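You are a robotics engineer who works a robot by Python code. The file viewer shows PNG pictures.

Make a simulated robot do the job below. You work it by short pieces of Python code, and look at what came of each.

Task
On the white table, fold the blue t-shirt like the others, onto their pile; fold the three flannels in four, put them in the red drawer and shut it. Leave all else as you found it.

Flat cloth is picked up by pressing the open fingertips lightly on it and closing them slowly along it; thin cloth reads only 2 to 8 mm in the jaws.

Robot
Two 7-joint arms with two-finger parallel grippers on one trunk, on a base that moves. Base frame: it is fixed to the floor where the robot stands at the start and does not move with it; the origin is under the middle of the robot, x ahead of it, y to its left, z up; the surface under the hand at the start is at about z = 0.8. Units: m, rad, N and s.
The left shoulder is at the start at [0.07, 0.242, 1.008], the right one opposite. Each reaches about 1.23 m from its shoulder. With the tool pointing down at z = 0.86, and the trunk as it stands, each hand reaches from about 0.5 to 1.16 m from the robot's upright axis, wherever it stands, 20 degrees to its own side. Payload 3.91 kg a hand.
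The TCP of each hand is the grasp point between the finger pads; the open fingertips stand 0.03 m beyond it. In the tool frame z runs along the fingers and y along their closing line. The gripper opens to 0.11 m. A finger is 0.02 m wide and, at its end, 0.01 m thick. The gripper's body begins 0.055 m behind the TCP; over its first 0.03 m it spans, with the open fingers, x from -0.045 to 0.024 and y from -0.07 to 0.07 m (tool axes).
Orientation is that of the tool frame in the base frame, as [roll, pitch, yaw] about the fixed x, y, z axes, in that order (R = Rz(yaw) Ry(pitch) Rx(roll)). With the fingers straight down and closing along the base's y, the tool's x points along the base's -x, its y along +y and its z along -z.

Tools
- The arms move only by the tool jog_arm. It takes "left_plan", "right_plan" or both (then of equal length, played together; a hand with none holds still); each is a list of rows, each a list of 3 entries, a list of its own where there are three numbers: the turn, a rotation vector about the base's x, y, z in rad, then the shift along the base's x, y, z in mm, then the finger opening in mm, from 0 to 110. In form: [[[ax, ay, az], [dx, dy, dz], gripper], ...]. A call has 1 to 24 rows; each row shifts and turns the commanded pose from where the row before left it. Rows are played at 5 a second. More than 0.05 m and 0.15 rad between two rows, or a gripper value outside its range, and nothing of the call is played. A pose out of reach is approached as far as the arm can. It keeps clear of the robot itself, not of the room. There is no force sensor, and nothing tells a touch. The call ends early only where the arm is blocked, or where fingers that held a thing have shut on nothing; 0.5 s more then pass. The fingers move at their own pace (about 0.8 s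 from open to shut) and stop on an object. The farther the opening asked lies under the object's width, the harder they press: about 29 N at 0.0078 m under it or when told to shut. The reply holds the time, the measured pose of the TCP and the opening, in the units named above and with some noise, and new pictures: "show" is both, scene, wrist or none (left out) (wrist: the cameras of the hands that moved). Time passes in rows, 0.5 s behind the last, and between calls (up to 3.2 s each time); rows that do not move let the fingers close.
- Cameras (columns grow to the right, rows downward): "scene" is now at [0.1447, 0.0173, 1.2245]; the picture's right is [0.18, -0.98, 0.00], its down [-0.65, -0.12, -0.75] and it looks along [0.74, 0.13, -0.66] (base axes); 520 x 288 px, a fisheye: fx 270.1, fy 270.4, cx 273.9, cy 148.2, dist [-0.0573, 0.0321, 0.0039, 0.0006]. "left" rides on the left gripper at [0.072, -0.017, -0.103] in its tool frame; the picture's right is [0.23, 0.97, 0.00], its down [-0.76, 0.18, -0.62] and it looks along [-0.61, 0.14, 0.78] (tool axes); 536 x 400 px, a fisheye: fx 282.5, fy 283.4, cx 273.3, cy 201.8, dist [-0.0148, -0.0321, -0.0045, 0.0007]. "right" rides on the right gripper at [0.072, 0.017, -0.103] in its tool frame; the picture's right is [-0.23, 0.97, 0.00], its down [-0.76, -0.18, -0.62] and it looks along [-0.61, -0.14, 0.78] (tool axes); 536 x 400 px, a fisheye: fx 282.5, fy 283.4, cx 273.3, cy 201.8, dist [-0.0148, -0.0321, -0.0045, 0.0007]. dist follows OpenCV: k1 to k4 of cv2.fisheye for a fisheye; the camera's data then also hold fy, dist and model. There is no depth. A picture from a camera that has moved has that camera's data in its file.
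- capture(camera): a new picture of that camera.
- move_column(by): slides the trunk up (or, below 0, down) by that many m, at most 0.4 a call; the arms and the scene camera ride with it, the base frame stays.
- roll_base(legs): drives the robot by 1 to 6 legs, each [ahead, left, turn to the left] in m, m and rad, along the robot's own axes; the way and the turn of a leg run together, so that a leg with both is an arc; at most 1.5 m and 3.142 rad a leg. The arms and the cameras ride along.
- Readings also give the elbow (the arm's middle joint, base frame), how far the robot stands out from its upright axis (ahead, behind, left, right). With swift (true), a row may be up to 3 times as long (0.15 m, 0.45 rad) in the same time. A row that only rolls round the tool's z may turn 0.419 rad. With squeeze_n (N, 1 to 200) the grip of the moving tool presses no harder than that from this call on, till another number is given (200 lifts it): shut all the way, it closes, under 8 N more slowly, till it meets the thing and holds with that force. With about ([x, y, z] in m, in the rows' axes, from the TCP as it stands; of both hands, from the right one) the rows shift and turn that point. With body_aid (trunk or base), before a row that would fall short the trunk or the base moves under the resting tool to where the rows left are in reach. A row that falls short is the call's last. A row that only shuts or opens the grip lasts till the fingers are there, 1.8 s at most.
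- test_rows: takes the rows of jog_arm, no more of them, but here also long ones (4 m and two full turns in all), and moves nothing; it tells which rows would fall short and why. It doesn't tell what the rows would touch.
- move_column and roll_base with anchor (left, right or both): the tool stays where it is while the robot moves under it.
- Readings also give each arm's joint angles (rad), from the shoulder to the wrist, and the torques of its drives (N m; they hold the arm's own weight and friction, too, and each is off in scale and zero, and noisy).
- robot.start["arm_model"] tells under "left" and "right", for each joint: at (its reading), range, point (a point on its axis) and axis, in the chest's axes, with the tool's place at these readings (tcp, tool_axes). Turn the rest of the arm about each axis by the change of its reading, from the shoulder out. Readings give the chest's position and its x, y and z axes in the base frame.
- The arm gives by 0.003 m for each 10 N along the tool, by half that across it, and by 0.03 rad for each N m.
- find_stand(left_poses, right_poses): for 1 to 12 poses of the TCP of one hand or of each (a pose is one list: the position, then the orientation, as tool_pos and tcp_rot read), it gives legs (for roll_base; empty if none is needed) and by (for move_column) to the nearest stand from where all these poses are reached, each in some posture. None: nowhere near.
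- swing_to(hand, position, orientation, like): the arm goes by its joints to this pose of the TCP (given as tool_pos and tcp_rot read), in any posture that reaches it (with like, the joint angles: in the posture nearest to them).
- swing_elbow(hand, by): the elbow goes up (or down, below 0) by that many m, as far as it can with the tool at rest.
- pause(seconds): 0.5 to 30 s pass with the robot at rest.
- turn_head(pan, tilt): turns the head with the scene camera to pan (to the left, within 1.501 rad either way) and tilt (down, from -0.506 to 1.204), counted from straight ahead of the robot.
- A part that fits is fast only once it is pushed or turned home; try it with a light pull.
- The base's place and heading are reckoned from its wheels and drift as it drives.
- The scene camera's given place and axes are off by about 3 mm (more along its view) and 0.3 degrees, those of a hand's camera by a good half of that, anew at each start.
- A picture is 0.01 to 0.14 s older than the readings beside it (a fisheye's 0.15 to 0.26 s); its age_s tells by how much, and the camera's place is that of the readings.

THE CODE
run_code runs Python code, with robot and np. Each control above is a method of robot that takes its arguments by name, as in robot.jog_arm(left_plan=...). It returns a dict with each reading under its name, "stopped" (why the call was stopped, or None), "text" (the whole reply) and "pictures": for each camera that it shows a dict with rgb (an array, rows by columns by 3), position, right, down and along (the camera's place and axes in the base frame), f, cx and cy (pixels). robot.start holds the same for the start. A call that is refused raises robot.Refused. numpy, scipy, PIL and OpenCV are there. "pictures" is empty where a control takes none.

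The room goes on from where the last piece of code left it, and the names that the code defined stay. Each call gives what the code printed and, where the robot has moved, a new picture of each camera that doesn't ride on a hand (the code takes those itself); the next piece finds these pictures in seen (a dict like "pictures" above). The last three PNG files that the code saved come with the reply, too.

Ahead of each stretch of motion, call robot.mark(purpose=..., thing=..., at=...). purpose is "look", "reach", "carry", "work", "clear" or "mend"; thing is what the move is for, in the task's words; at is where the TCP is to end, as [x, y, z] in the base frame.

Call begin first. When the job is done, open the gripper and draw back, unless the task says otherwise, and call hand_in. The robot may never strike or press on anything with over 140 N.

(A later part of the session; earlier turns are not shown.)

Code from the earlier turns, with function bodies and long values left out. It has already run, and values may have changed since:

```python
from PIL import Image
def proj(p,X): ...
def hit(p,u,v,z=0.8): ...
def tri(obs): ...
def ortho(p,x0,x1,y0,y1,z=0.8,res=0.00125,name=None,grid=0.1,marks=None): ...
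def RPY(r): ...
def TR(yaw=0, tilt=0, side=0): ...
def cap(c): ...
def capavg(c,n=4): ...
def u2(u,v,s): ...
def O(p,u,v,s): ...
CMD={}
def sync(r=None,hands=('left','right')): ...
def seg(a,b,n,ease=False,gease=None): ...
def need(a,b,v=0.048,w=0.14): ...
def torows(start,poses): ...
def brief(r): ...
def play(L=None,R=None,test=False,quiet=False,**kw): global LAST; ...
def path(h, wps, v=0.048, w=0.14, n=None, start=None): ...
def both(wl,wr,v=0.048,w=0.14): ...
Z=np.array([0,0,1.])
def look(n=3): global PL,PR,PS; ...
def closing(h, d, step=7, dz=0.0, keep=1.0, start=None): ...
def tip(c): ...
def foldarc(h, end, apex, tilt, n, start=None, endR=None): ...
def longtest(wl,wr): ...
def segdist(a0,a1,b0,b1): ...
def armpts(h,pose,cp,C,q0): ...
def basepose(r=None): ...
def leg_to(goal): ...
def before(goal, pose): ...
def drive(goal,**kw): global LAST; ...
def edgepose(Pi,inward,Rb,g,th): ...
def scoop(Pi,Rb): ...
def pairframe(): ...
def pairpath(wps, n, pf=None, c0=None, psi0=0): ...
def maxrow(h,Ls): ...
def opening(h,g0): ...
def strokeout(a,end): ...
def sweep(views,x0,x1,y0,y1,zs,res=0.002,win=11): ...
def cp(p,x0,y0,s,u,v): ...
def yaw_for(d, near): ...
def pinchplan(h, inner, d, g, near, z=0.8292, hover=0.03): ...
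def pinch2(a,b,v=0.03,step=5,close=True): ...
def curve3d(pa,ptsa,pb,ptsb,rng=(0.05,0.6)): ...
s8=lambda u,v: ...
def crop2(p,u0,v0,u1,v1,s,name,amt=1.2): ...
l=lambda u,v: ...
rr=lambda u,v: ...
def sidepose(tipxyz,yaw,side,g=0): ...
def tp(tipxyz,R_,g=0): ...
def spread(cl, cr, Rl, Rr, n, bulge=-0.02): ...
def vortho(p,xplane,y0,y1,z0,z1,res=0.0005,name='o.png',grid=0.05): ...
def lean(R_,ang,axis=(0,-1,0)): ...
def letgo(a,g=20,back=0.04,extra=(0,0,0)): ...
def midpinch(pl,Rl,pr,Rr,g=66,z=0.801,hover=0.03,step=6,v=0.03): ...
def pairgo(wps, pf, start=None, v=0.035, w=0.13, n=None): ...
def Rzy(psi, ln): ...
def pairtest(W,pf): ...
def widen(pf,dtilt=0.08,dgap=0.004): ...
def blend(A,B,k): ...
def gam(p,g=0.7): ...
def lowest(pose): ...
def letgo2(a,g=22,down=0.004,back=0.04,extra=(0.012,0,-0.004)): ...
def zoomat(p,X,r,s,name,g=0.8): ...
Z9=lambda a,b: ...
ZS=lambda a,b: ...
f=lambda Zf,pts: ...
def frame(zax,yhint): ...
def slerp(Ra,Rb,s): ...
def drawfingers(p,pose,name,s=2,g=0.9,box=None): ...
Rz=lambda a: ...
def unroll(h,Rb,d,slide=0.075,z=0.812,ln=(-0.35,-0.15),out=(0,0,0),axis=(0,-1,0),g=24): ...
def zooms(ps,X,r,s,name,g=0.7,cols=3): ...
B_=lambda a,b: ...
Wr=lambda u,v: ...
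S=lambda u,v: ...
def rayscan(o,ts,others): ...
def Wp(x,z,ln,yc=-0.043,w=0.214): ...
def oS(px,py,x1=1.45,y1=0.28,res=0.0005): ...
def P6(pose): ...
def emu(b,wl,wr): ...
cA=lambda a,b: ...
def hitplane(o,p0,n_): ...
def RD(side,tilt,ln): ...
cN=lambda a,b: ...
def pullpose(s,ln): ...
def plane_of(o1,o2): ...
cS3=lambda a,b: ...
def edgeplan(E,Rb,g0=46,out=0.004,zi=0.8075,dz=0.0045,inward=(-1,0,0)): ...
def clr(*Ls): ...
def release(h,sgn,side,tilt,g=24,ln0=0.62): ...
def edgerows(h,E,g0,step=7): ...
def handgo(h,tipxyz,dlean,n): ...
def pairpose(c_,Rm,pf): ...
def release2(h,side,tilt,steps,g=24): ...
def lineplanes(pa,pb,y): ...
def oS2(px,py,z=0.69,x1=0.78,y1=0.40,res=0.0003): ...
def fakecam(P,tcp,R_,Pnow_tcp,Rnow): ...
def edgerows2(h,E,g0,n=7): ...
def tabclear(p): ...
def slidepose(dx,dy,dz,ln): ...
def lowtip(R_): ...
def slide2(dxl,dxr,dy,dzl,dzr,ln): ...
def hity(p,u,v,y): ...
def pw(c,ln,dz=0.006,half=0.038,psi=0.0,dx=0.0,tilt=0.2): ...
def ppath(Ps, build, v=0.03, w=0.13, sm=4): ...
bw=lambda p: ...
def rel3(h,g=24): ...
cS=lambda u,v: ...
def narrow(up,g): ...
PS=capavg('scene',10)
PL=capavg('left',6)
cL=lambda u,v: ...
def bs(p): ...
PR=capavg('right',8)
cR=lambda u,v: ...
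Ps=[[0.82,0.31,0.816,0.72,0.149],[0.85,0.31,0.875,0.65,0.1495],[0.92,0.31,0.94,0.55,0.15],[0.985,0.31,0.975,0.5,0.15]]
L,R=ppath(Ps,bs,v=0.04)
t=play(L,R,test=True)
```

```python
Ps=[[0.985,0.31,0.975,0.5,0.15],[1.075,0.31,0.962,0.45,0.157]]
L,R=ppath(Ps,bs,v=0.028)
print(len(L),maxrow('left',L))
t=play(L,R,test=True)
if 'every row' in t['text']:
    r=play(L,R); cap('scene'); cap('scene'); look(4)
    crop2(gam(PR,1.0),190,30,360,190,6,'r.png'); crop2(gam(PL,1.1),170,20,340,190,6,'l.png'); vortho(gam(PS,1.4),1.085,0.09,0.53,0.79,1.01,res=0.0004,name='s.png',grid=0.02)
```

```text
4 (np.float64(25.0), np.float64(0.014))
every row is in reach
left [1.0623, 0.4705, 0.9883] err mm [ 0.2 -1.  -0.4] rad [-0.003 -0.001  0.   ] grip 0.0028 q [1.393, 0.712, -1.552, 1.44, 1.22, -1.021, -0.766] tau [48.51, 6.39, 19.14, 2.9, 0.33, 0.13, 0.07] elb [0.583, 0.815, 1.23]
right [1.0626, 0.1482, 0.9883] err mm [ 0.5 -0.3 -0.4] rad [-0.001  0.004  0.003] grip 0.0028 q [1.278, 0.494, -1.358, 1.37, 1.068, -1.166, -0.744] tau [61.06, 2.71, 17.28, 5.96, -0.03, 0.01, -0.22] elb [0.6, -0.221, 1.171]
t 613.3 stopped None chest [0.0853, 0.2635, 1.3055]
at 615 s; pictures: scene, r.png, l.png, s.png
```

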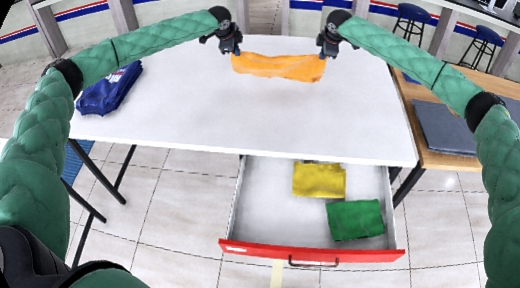

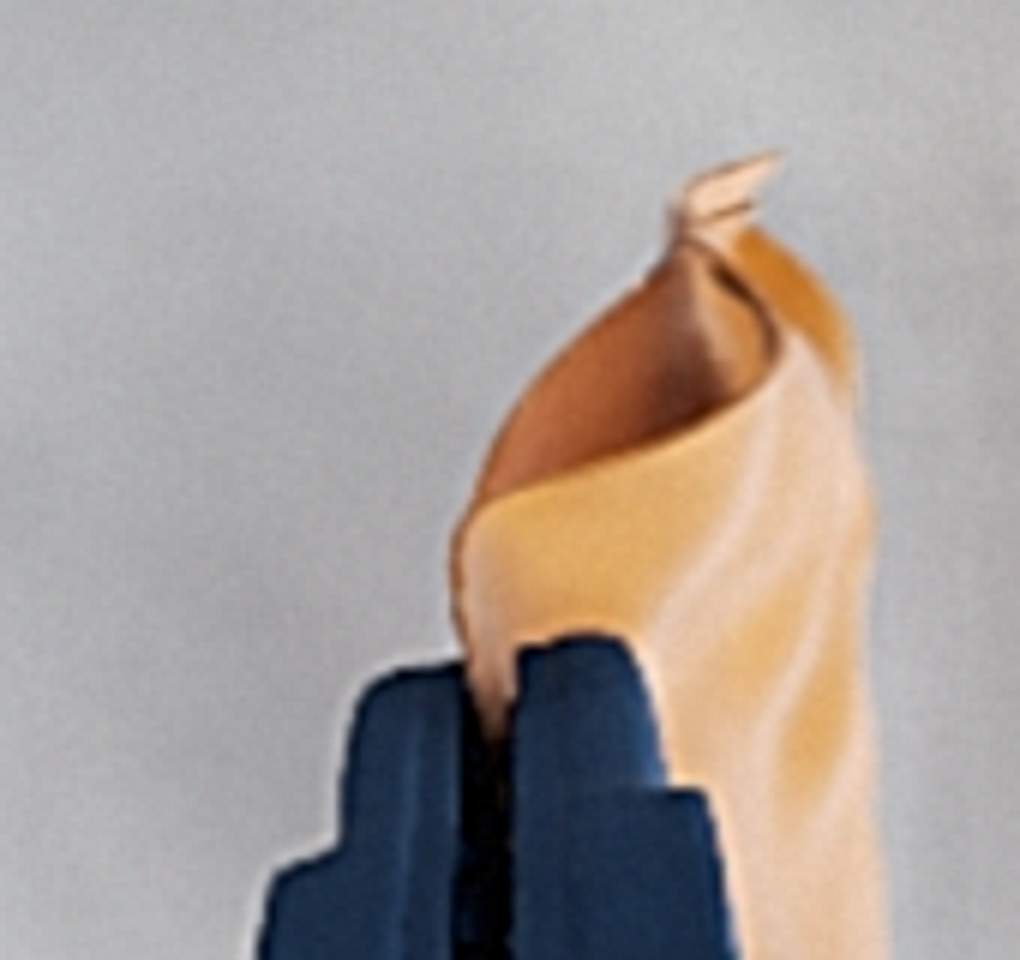

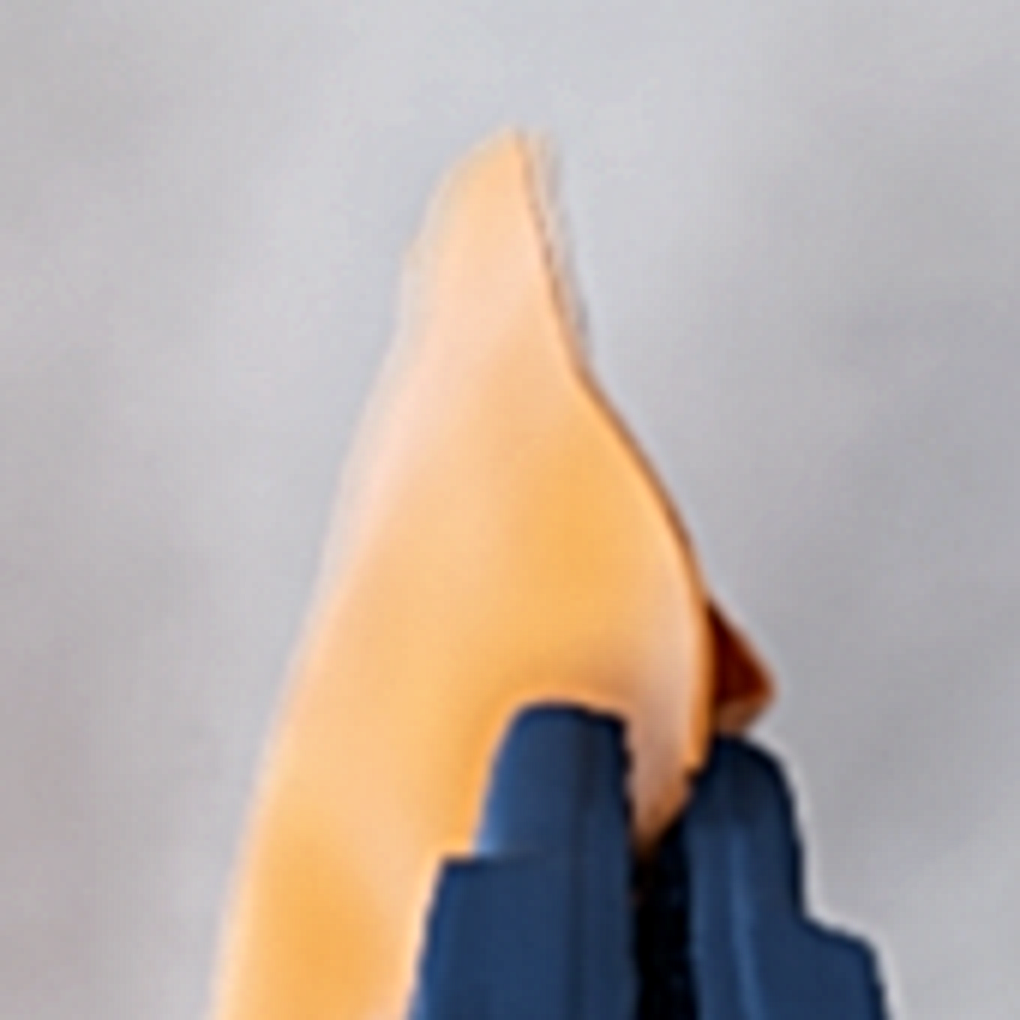

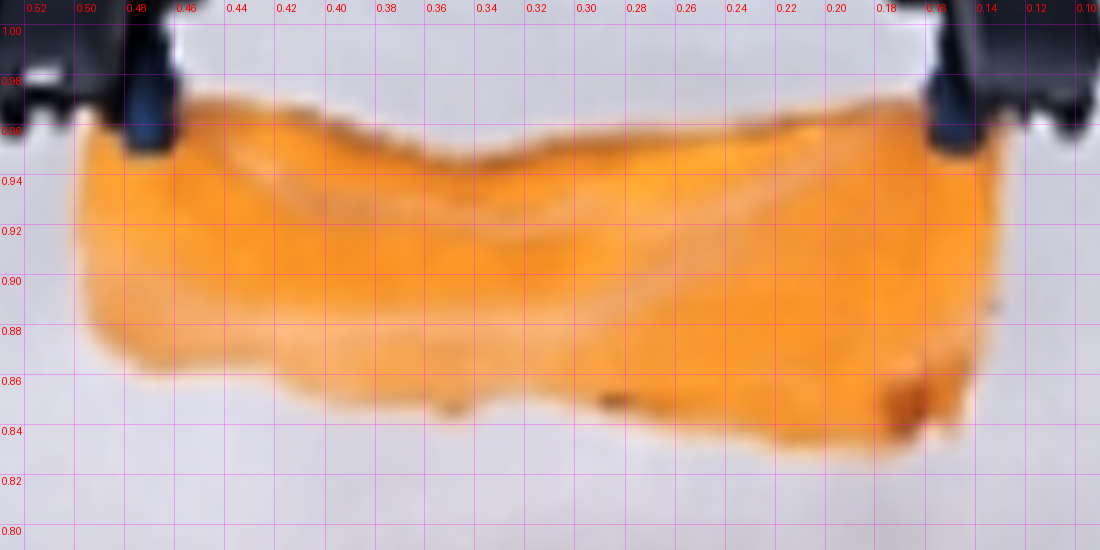

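```python
PR=capavg('right',10); PS=capavg('scene',10)
crop2(gam(PR,0.9),265,45,345,120,13,'r.png',amt=1.0); crop2(gam(PS,1.3),295,50,340,92,20,'s.png')
cR=lambda u,v:cp(PR,190,30,6,u,v)
for yv in (0.135,0.145,0.155): print(yv,[hity(*cR(u,v),yv).round(3) for u,v in [(780,155),(755,207),(685,232),(778,335),(455,560)]])
```

```text
0.135 [array([1.077, 0.135, 0.855]), array([1.075, 0.135, 0.874]), array([1.082, 0.135, 0.882]), array([1.062, 0.135, 0.911]), array([1.079, 0.135, 0.956])]
0.145 [array([1.086, 0.145, 0.827]), array([1.084, 0.145, 0.849]), array([1.091, 0.145, 0.858]), array([1.069, 0.145, 0.891]), array([1.088, 0.145, 0.941])]
0.155 [array([1.096, 0.155, 0.799]), array([1.093, 0.155, 0.824]), array([1.101, 0.155, 0.834]), array([1.076, 0.155, 0.87 ]), array([1.097, 0.155, 0.927])]
at 615 s; pictures: r.png, s.png
```

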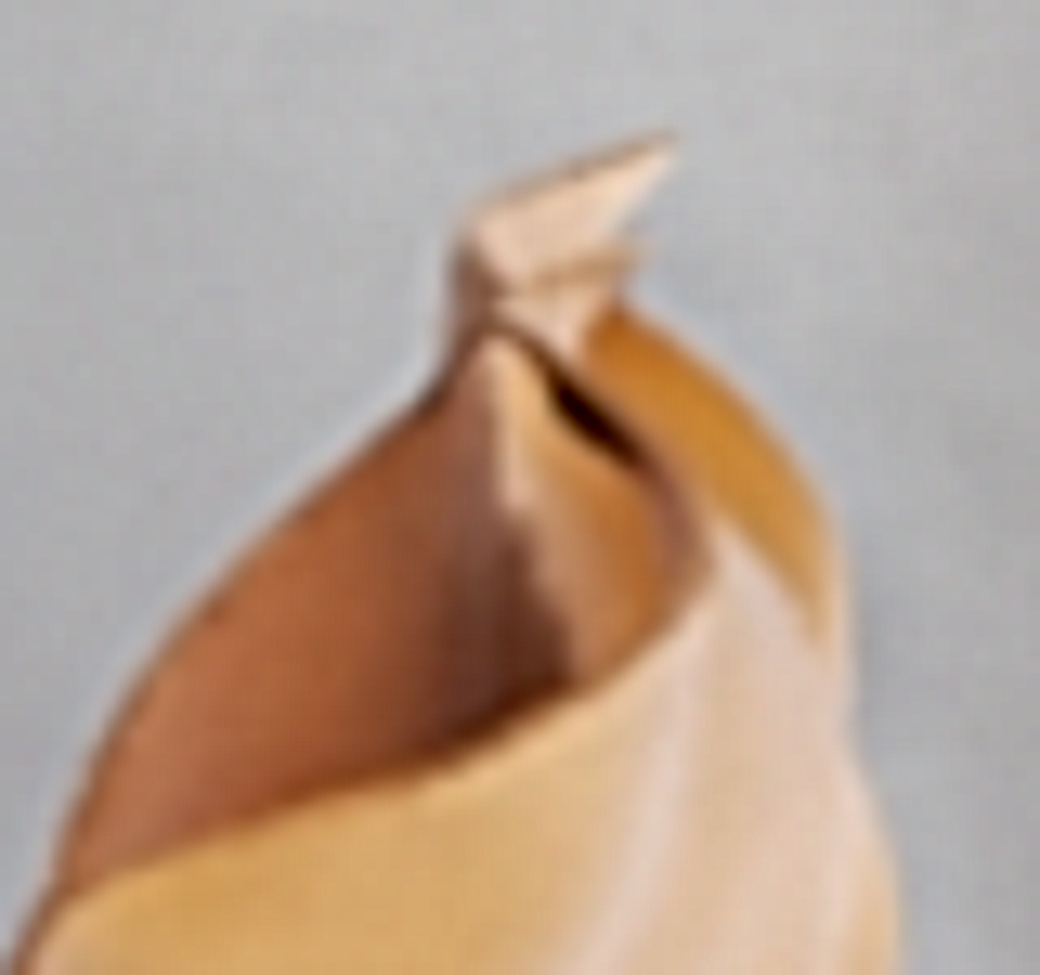

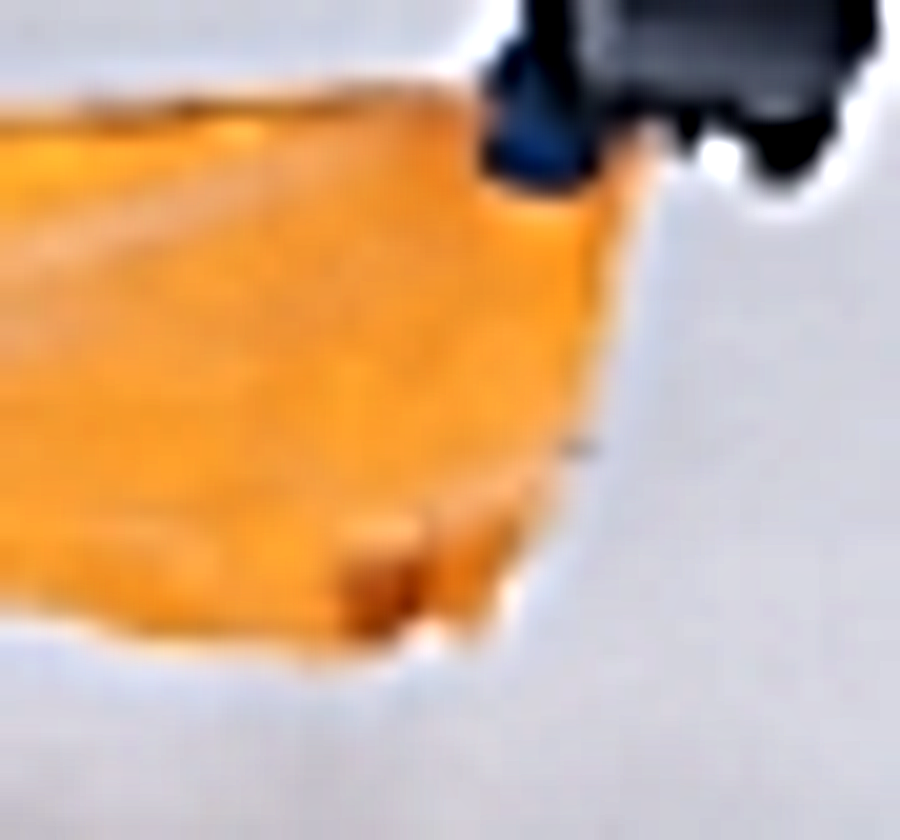

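```python
Ps=[[1.075,0.31,0.962,0.45,0.157],[1.058,0.31,0.938,0.5,0.158],[1.0,0.31,0.916,0.6,0.158],[0.95,0.31,0.872,0.7,0.158],[0.90,0.31,0.828,0.72,0.158],[0.82,0.31,0.816,0.72,0.158]]
L,R=ppath(Ps,bs,v=0.028)
print(len(L),maxrow('left',L))
t=play(L,R,test=True)
if 'every row' in t['text']:
    robot.mark(purpose="mend",thing="orange flannel: lay it flat in its half fold",at=[0.80,0.15,0.84])
    r=play(L,R); look(5)
    crop2(gam(PR,1.1),140,60,290,170,8,'r.png'); ortho(PS,0.76,1.04,0.08,0.54,z=0.806,res=0.0004,name='s.png',grid=0.02)
```

```text
13 (np.float64(26.6), np.float64(0.039))
every row is in reach
left [0.8005, 0.4712, 0.8384] err mm [ 0.1 -1.3  0.1] rad [ 0.001 -0.    -0.   ] grip 0.0028 q [1.049, 0.977, -1.607, 2.032, 0.349, -0.944, -0.129] tau [31.83, 13.67, 16.0, 7.22, 0.04, -0.04, 0.0] elb [0.448, 0.921, 1.139]
right [0.8, 0.1469, 0.8385] err mm [-0.4 -0.6  0.2] rad [-0.     0.005 -0.001] grip 0.0028 q [0.937, 0.747, -1.459, 1.983, 0.34, -1.101, -0.215] tau [43.73, 8.63, 16.01, 10.64, -0.42, 0.05, -0.3] elb [0.464, -0.333, 1.06]
t 617.7 stopped None chest [0.0805, 0.2634, 1.3059]
at 618 s; pictures: scene, l.png, r.png, s.png
```

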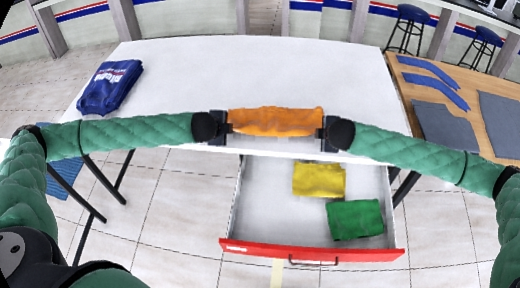

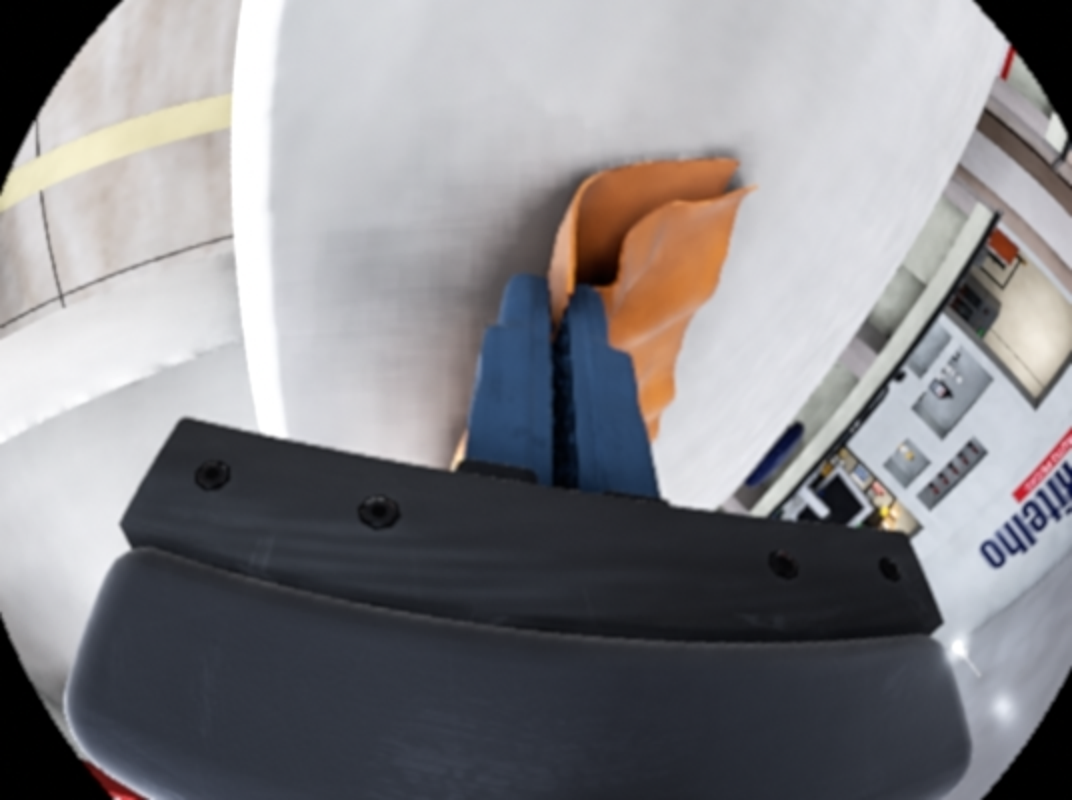

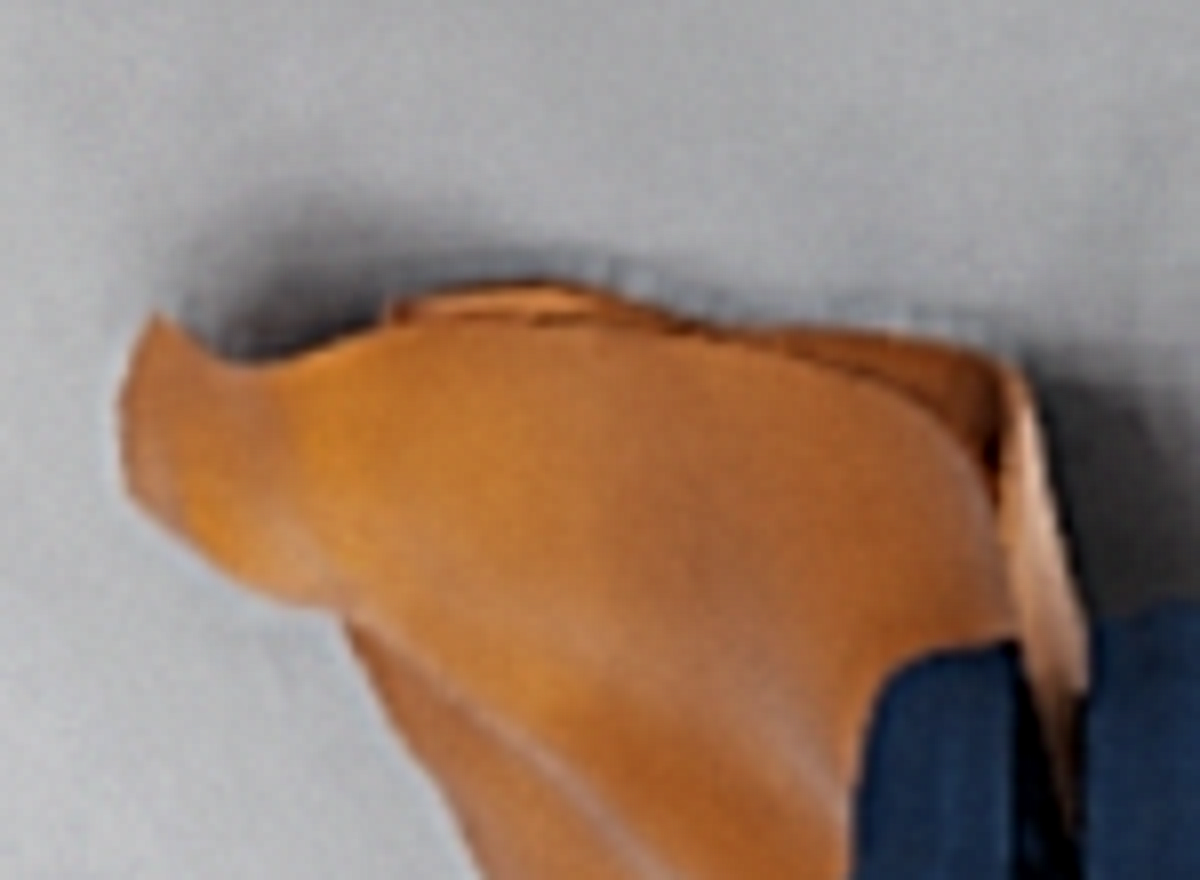

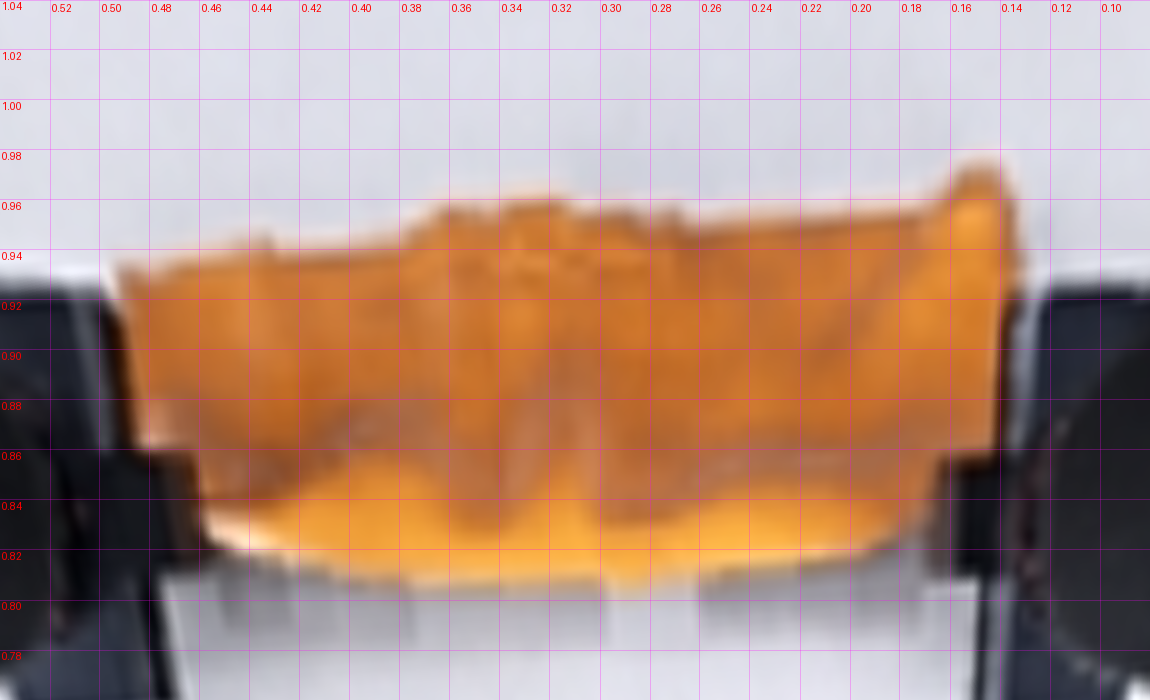

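```python
def rel4(h,g=22):
    a=CMD[h]; ax=a[1][:,2]
    a0=[a[0]-Z*0.002,a[1],0]
    return [a0,[a0[0]-ax*0.002,a[1],g],[a0[0]-ax*0.012+[-0.005,0,-0.003],a[1],g],[a0[0]-ax*0.026+[-0.009,0,-0.004],lean(a[1],-0.1),g],[a0[0]-ax*0.04+[-0.008,0,0.002],lean(a[1],-0.2),g+6]]
L=rel4('left');R=rel4('right')
RrE=TR(np.pi/2,0.25)
wl=[tp([0.80,0.465,0.88],lean(TR(-1.3,0.15),0.25),40),tp([0.83,0.42,0.90],TR(-0.8,0.15),56)]
wr=[tp([0.80,0.155,0.858],lean(RrE,0.25),44),tp([0.818,0.16,0.85],lean(RrE,0.08),52)]
n=max(len(path('left',wl,start=L[-1],v=0.04)),len(path('right',wr,start=R[-1],v=0.04)))
L+=path('left',wl,start=L[-1],n=n); R+=path('right',wr,start=R[-1],n=n)
print(len(L),maxrow('left',L),maxrow('right',R),[lowest(x)[1] for x in R])
t=play(L,R,test=True)
if 'every row' in t['text']:
    robot.mark(purpose="clear",thing="orange flannel",at=list(map(float,R[-1][0])))
    r=play(L,R); look(5)
    ortho(PS,0.76,1.04,0.08,0.54,z=0.806,res=0.0004,name='s.png',grid=0.02)
```

```text
13 (np.float64(18.4), np.float64(0.131)) (np.float64(18.4), np.float64(0.1)) [np.float64(0.8063), np.float64(0.8005), np.float64(0.8049), np.float64(0.8141), np.float64(0.8291), np.float64(0.8318), np.float64(0.8352), np.float64(0.8391), np.float64(0.8431), np.float64(0.8457), np.float64(0.8459), np.float64(0.8452), np.float64(0.8447)]
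every row is in reach
left [0.8267, 0.422, 0.9303] err mm [-0.2 -1.2  0.6] rad [-0.001  0.001 -0.003] grip 0.0558 q [1.23, 0.824, -1.484, 1.873, 1.253, -1.335, 0.284] tau [38.86, 8.17, 18.05, 4.6, 0.54, 0.07, 0.06] elb [0.531, 0.863, 1.179]
right [0.8152, 0.152, 0.8795] err mm [-0.5 -0.6  0.5] rad [-0.001  0.001 -0.001] grip 0.0528 q [1.089, 0.693, -1.395, 1.801, 1.23, -1.258, -0.536] tau [48.85, 6.39, 17.91, 7.52, 0.15, 0.06, -0.26] elb [0.515, -0.311, 1.11]
t 621.2 stopped None chest [0.0823, 0.2629, 1.3075]
at 621 s; pictures: scene, l.png, r.png, s.png
```

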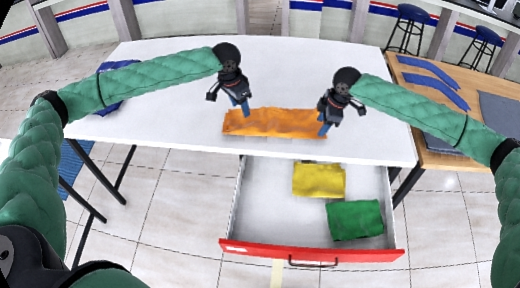

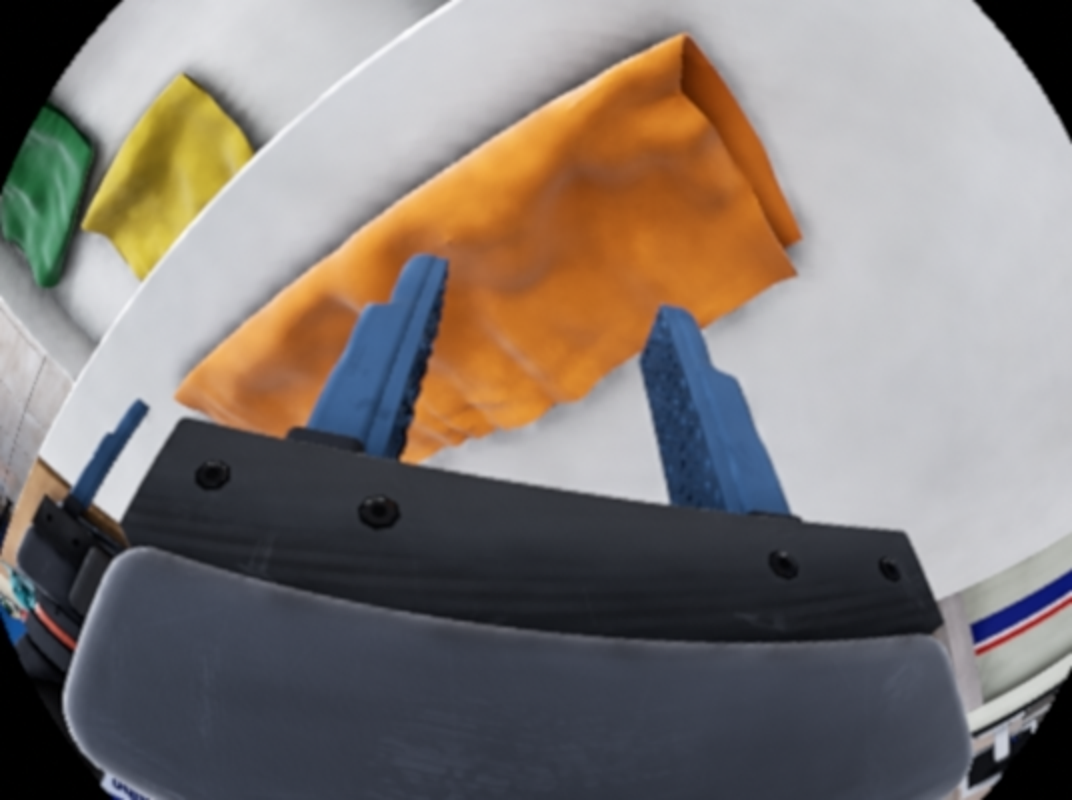

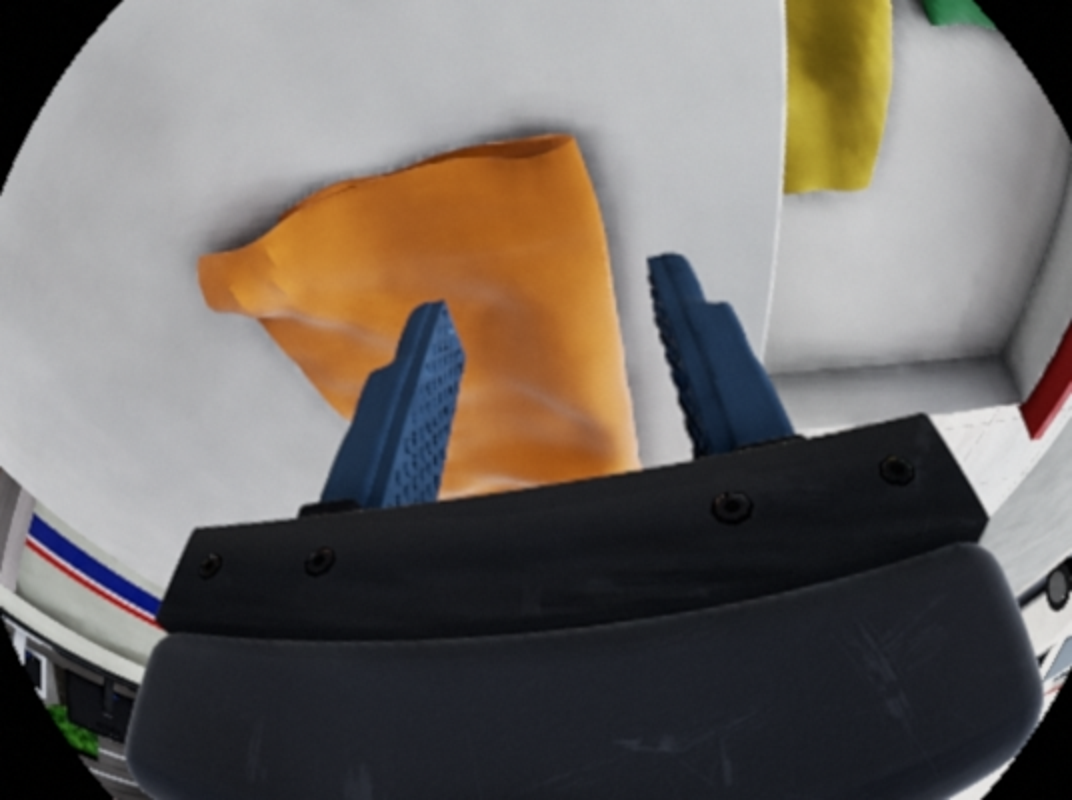

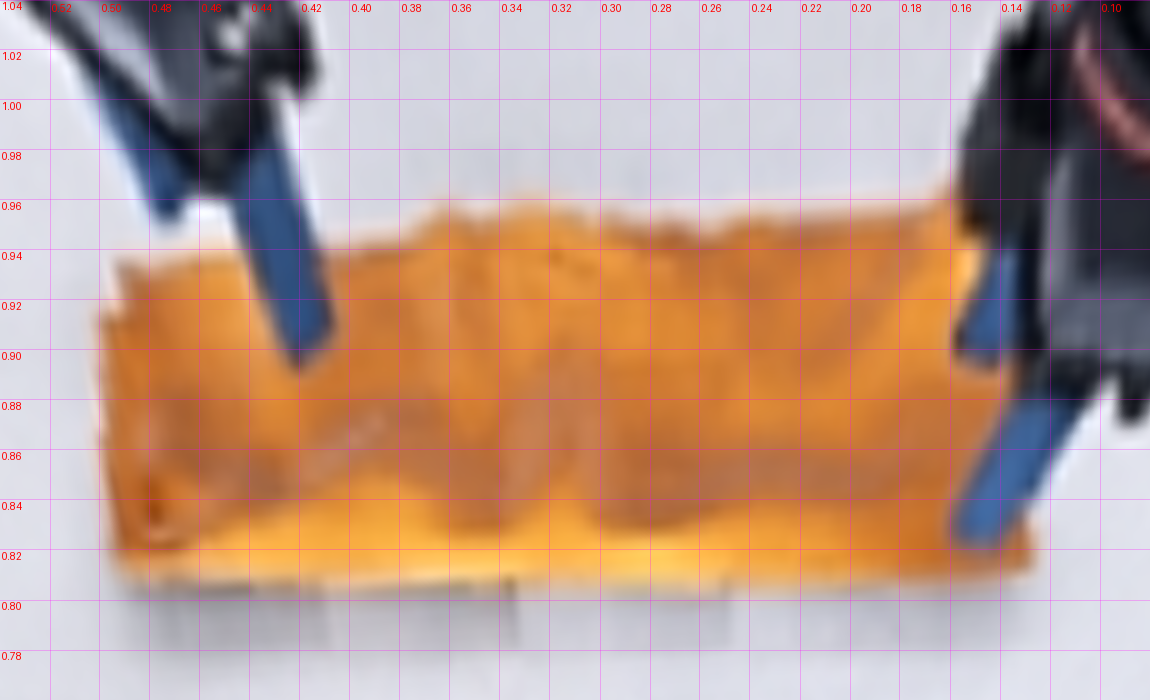

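```python
A=ortho(PL,0.78,1.0,0.28,0.54,z=0.805,res=0.0004,grid=0.02); B=ortho(PR,0.78,1.0,0.08,0.34,z=0.805,res=0.0004,grid=0.02)
W=Image.new('RGB',(1300,550)); W.paste(A,(0,0)); W.paste(B,(650,0)); W.save('o.png')
crop2(gam(PR,0.9),85,55,305,170,6,'r.png')
```

```text
at 621 s; pictures: o.png, r.png
```

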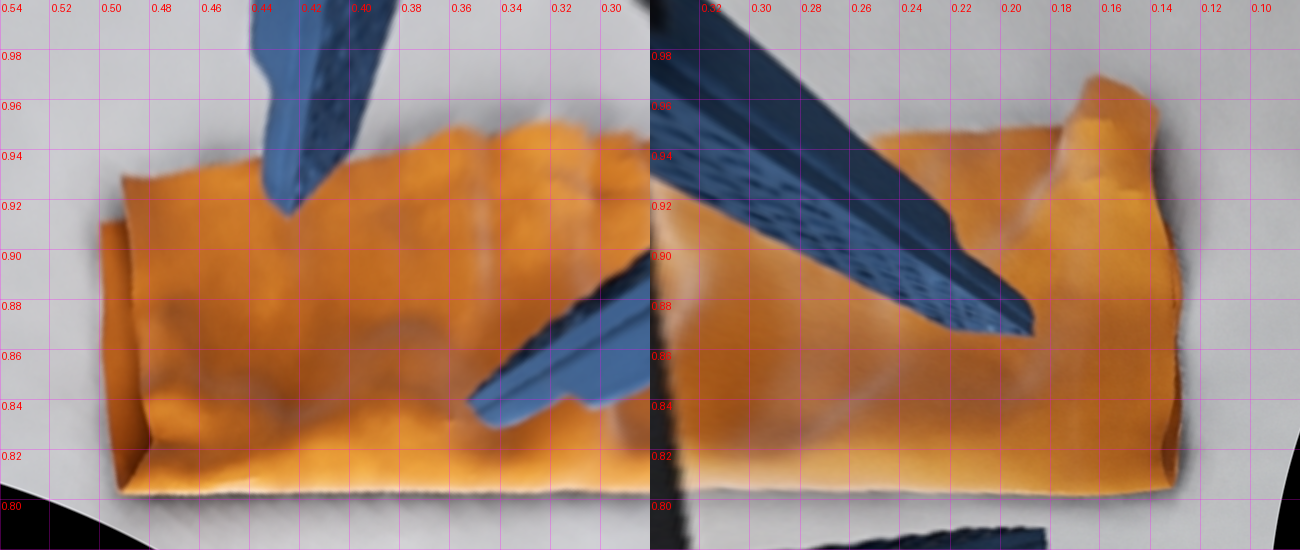

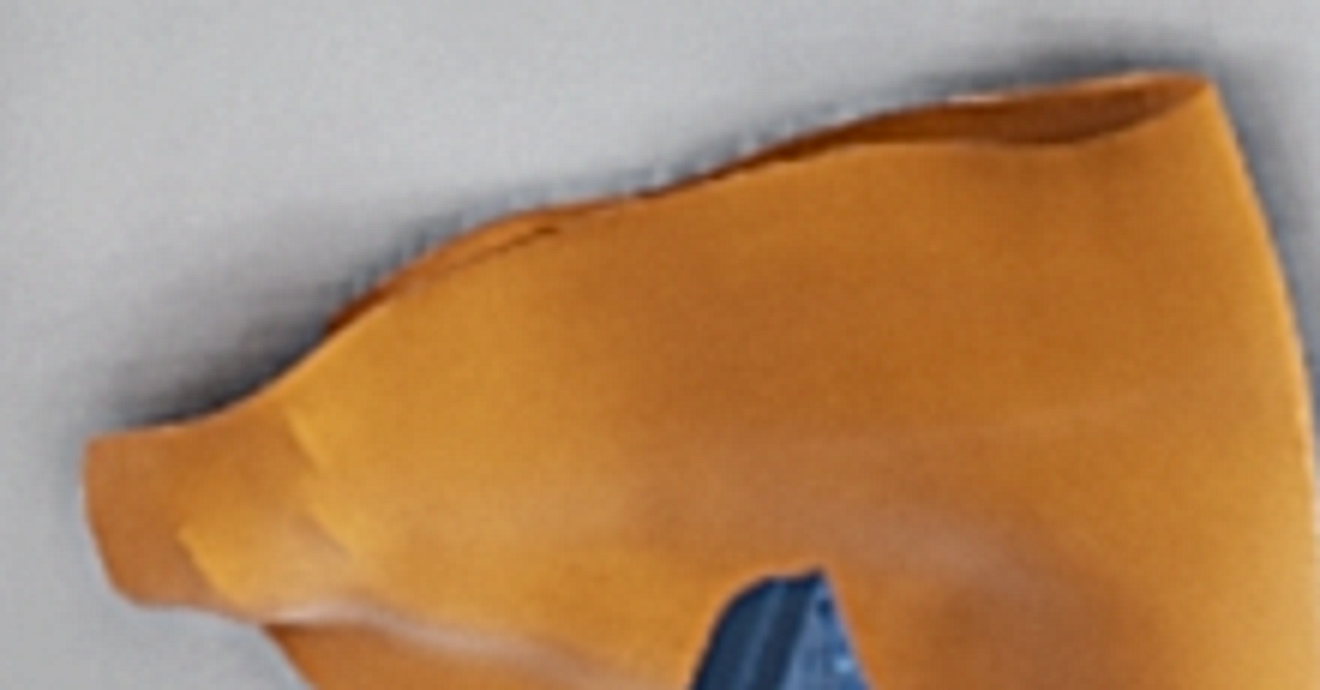

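```python
g0=54
RrE=TR(np.pi/2,0.18)
ER=edgeplan([0.8025,0.168],RrE,g0=g0,out=0.005,zi=0.8044,dz=0.002,inward=(1,0,0))
R=seg(CMD['right'],ER(g0,0.016),2)+[ER(g0,0.004),ER(g0)]+[ER(g) for g in np.linspace(g0,19,7)[1:]]
print(maxrow('right',R),[lowest(x)[1] for x in R[3:]])
t=play(None,R,test=True)
if 'every row' in t['text']:
    robot.mark(purpose="mend",thing="orange flannel: even its layers",at=list(map(float,R[-1][0])))
    r=play(None,R); look(5)
    crop2(gam(PR,0.9),110,60,330,190,6,'r.png'); ortho(PS,0.76,1.04,0.08,0.54,z=0.806,res=0.0004,name='s.png',grid=0.02)
```

```text
(np.float64(16.3), np.float64(0.041)) [np.float64(0.8002), np.float64(0.8002), np.float64(0.8001), np.float64(0.8001), np.float64(0.8), np.float64(0.7998), np.float64(0.7996)]
every row is in reach
left [0.8268, 0.4221, 0.9301] err mm [-0.1 -1.1  0.4] rad [-0.001  0.001 -0.003] grip 0.0558 q [1.229, 0.824, -1.484, 1.873, 1.251, -1.335, 0.284] tau [39.85, 9.06, 18.9, 5.01, 0.61, -0.03, 0.11] elb [0.531, 0.863, 1.18]
right [0.8386, 0.1619, 0.8331] err mm [-0.3 -0.7  0.3] rad [ 0.004  0.005 -0.003] grip 0.0182 q [1.08, 0.63, -1.442, 1.703, 1.157, -1.244, -0.536] tau [50.42, 5.36, 15.83, 6.78, 0.03, -0.02, -0.2] elb [0.53, -0.283, 1.097]
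t 623.5 stopped None chest [0.0826, 0.2631, 1.3078]
at 624 s; pictures: scene, l.png, r.png, s.png
```

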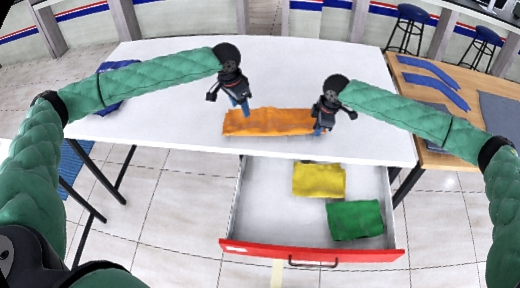

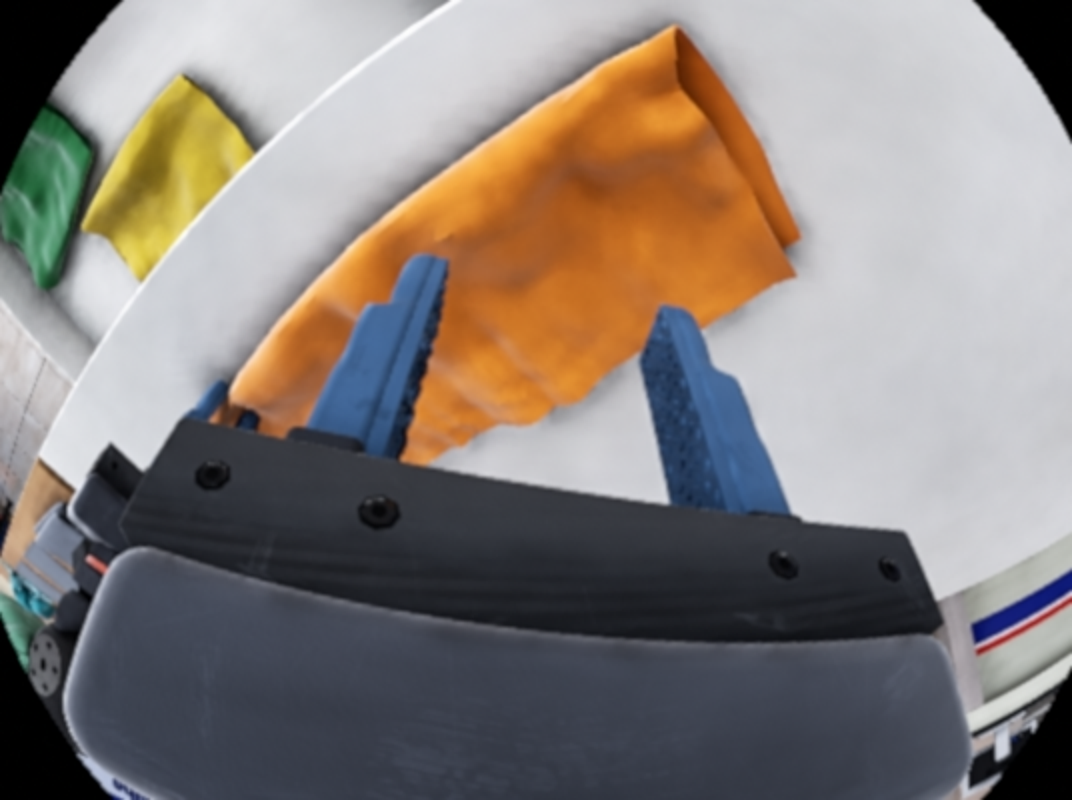

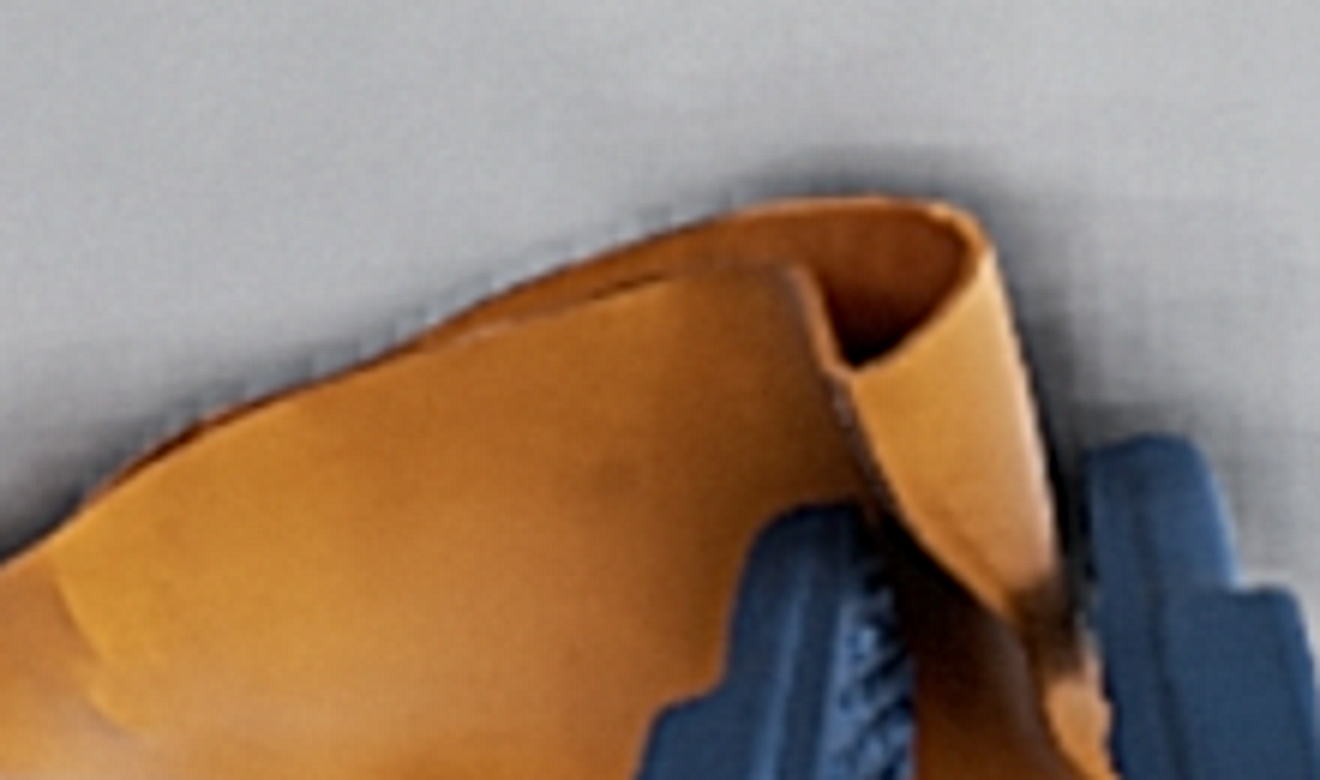

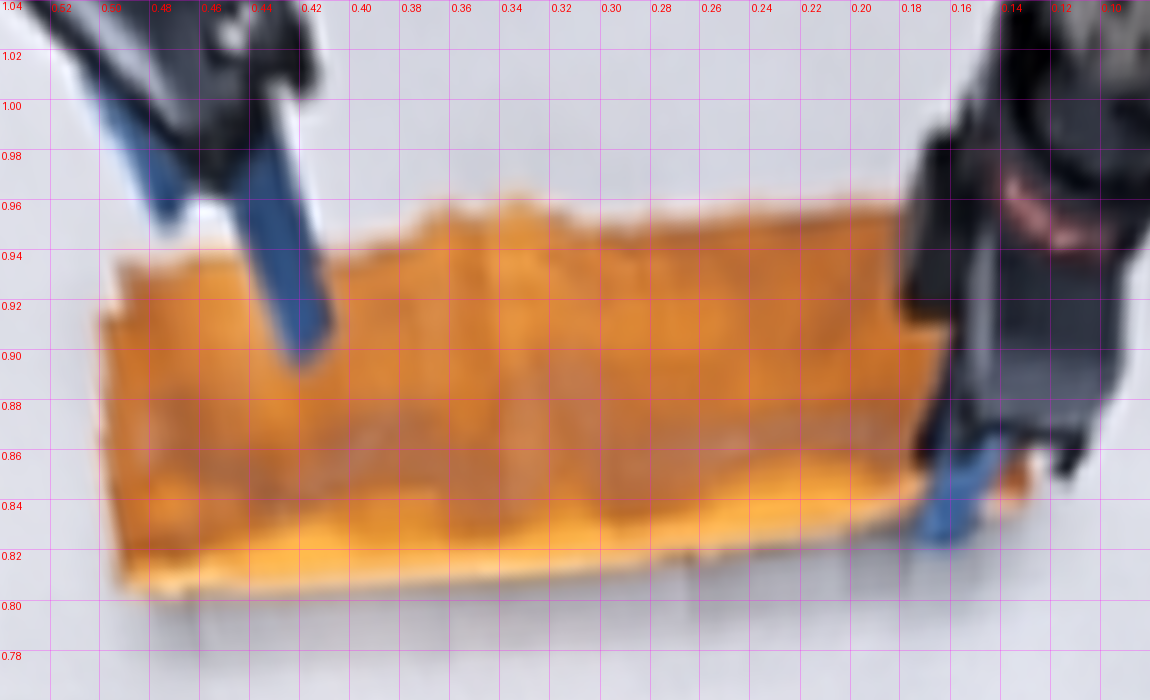

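```python
R=[ER(30),ER(42,0.001),ER(46,0.012),ER(50,0.035)]
psiM=0.02
RlM=TR(psiM,0.22); RrM=TR(np.pi+psiM,0.22)
pl=np.array([0.832,0.312]); pr=np.array([0.904,0.3135])
wr=[tp([0.88,0.19,0.88],TR(2.2,0.2),58),tp([0.925,0.27,0.885],TR(2.85,0.22),64),tp([pr[0]+0.004,pr[1],0.86],RrM,64)]
wl=[tp([0.815,0.36,0.89],TR(-0.35,0.2),62),tp([pl[0]-0.004,pl[1],0.86],RlM,64)]
R2=path('right',wr,start=R[-1],v=0.04,w=0.135)
L2=path('left',wl,n=len(R2))
L=[CMD['left']]*4+L2; R=R+R2
print(len(L),maxrow('left',L),maxrow('right',R))
t=play(L,R,test=True)
if 'every row' in t['text']:
    robot.mark(purpose="reach",thing="middle line of the orange flannel",at=[0.868,0.313,0.83])
    r=play(L,R); look(5)
    ortho(PS,0.76,1.04,0.08,0.54,z=0.806,res=0.0004,name='s.png',grid=0.02)
```

```text
18 (np.float64(10.1), np.float64(0.065)) (np.float64(23.1), np.float64(0.126))
every row is in reach
left [0.8211, 0.3112, 0.8897] err mm [-0.4 -0.7  0.4] rad [-0.    -0.002  0.001] grip 0.0648 q [1.134, 0.613, -1.454, 1.845, 0.969, -1.466, 1.286] tau [40.92, 6.81, 18.53, 6.62, 0.38, -0.03, 0.05] elb [0.577, 0.771, 1.116]
right [0.9146, 0.3129, 0.8894] err mm [ 0.1 -0.7  0.1] rad [-0.002  0.005  0.001] grip 0.0628 q [1.271, 0.222, -1.52, 1.229, 1.473, -1.583, -2.187] tau [61.15, -2.89, 16.31, 6.61, 0.23, -0.24, -0.03] elb [0.642, -0.08, 1.151]
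t 627.8 stopped None chest [0.0841, 0.264, 1.3073]
at 628 s; pictures: scene, l.png, r.png, s.png
```

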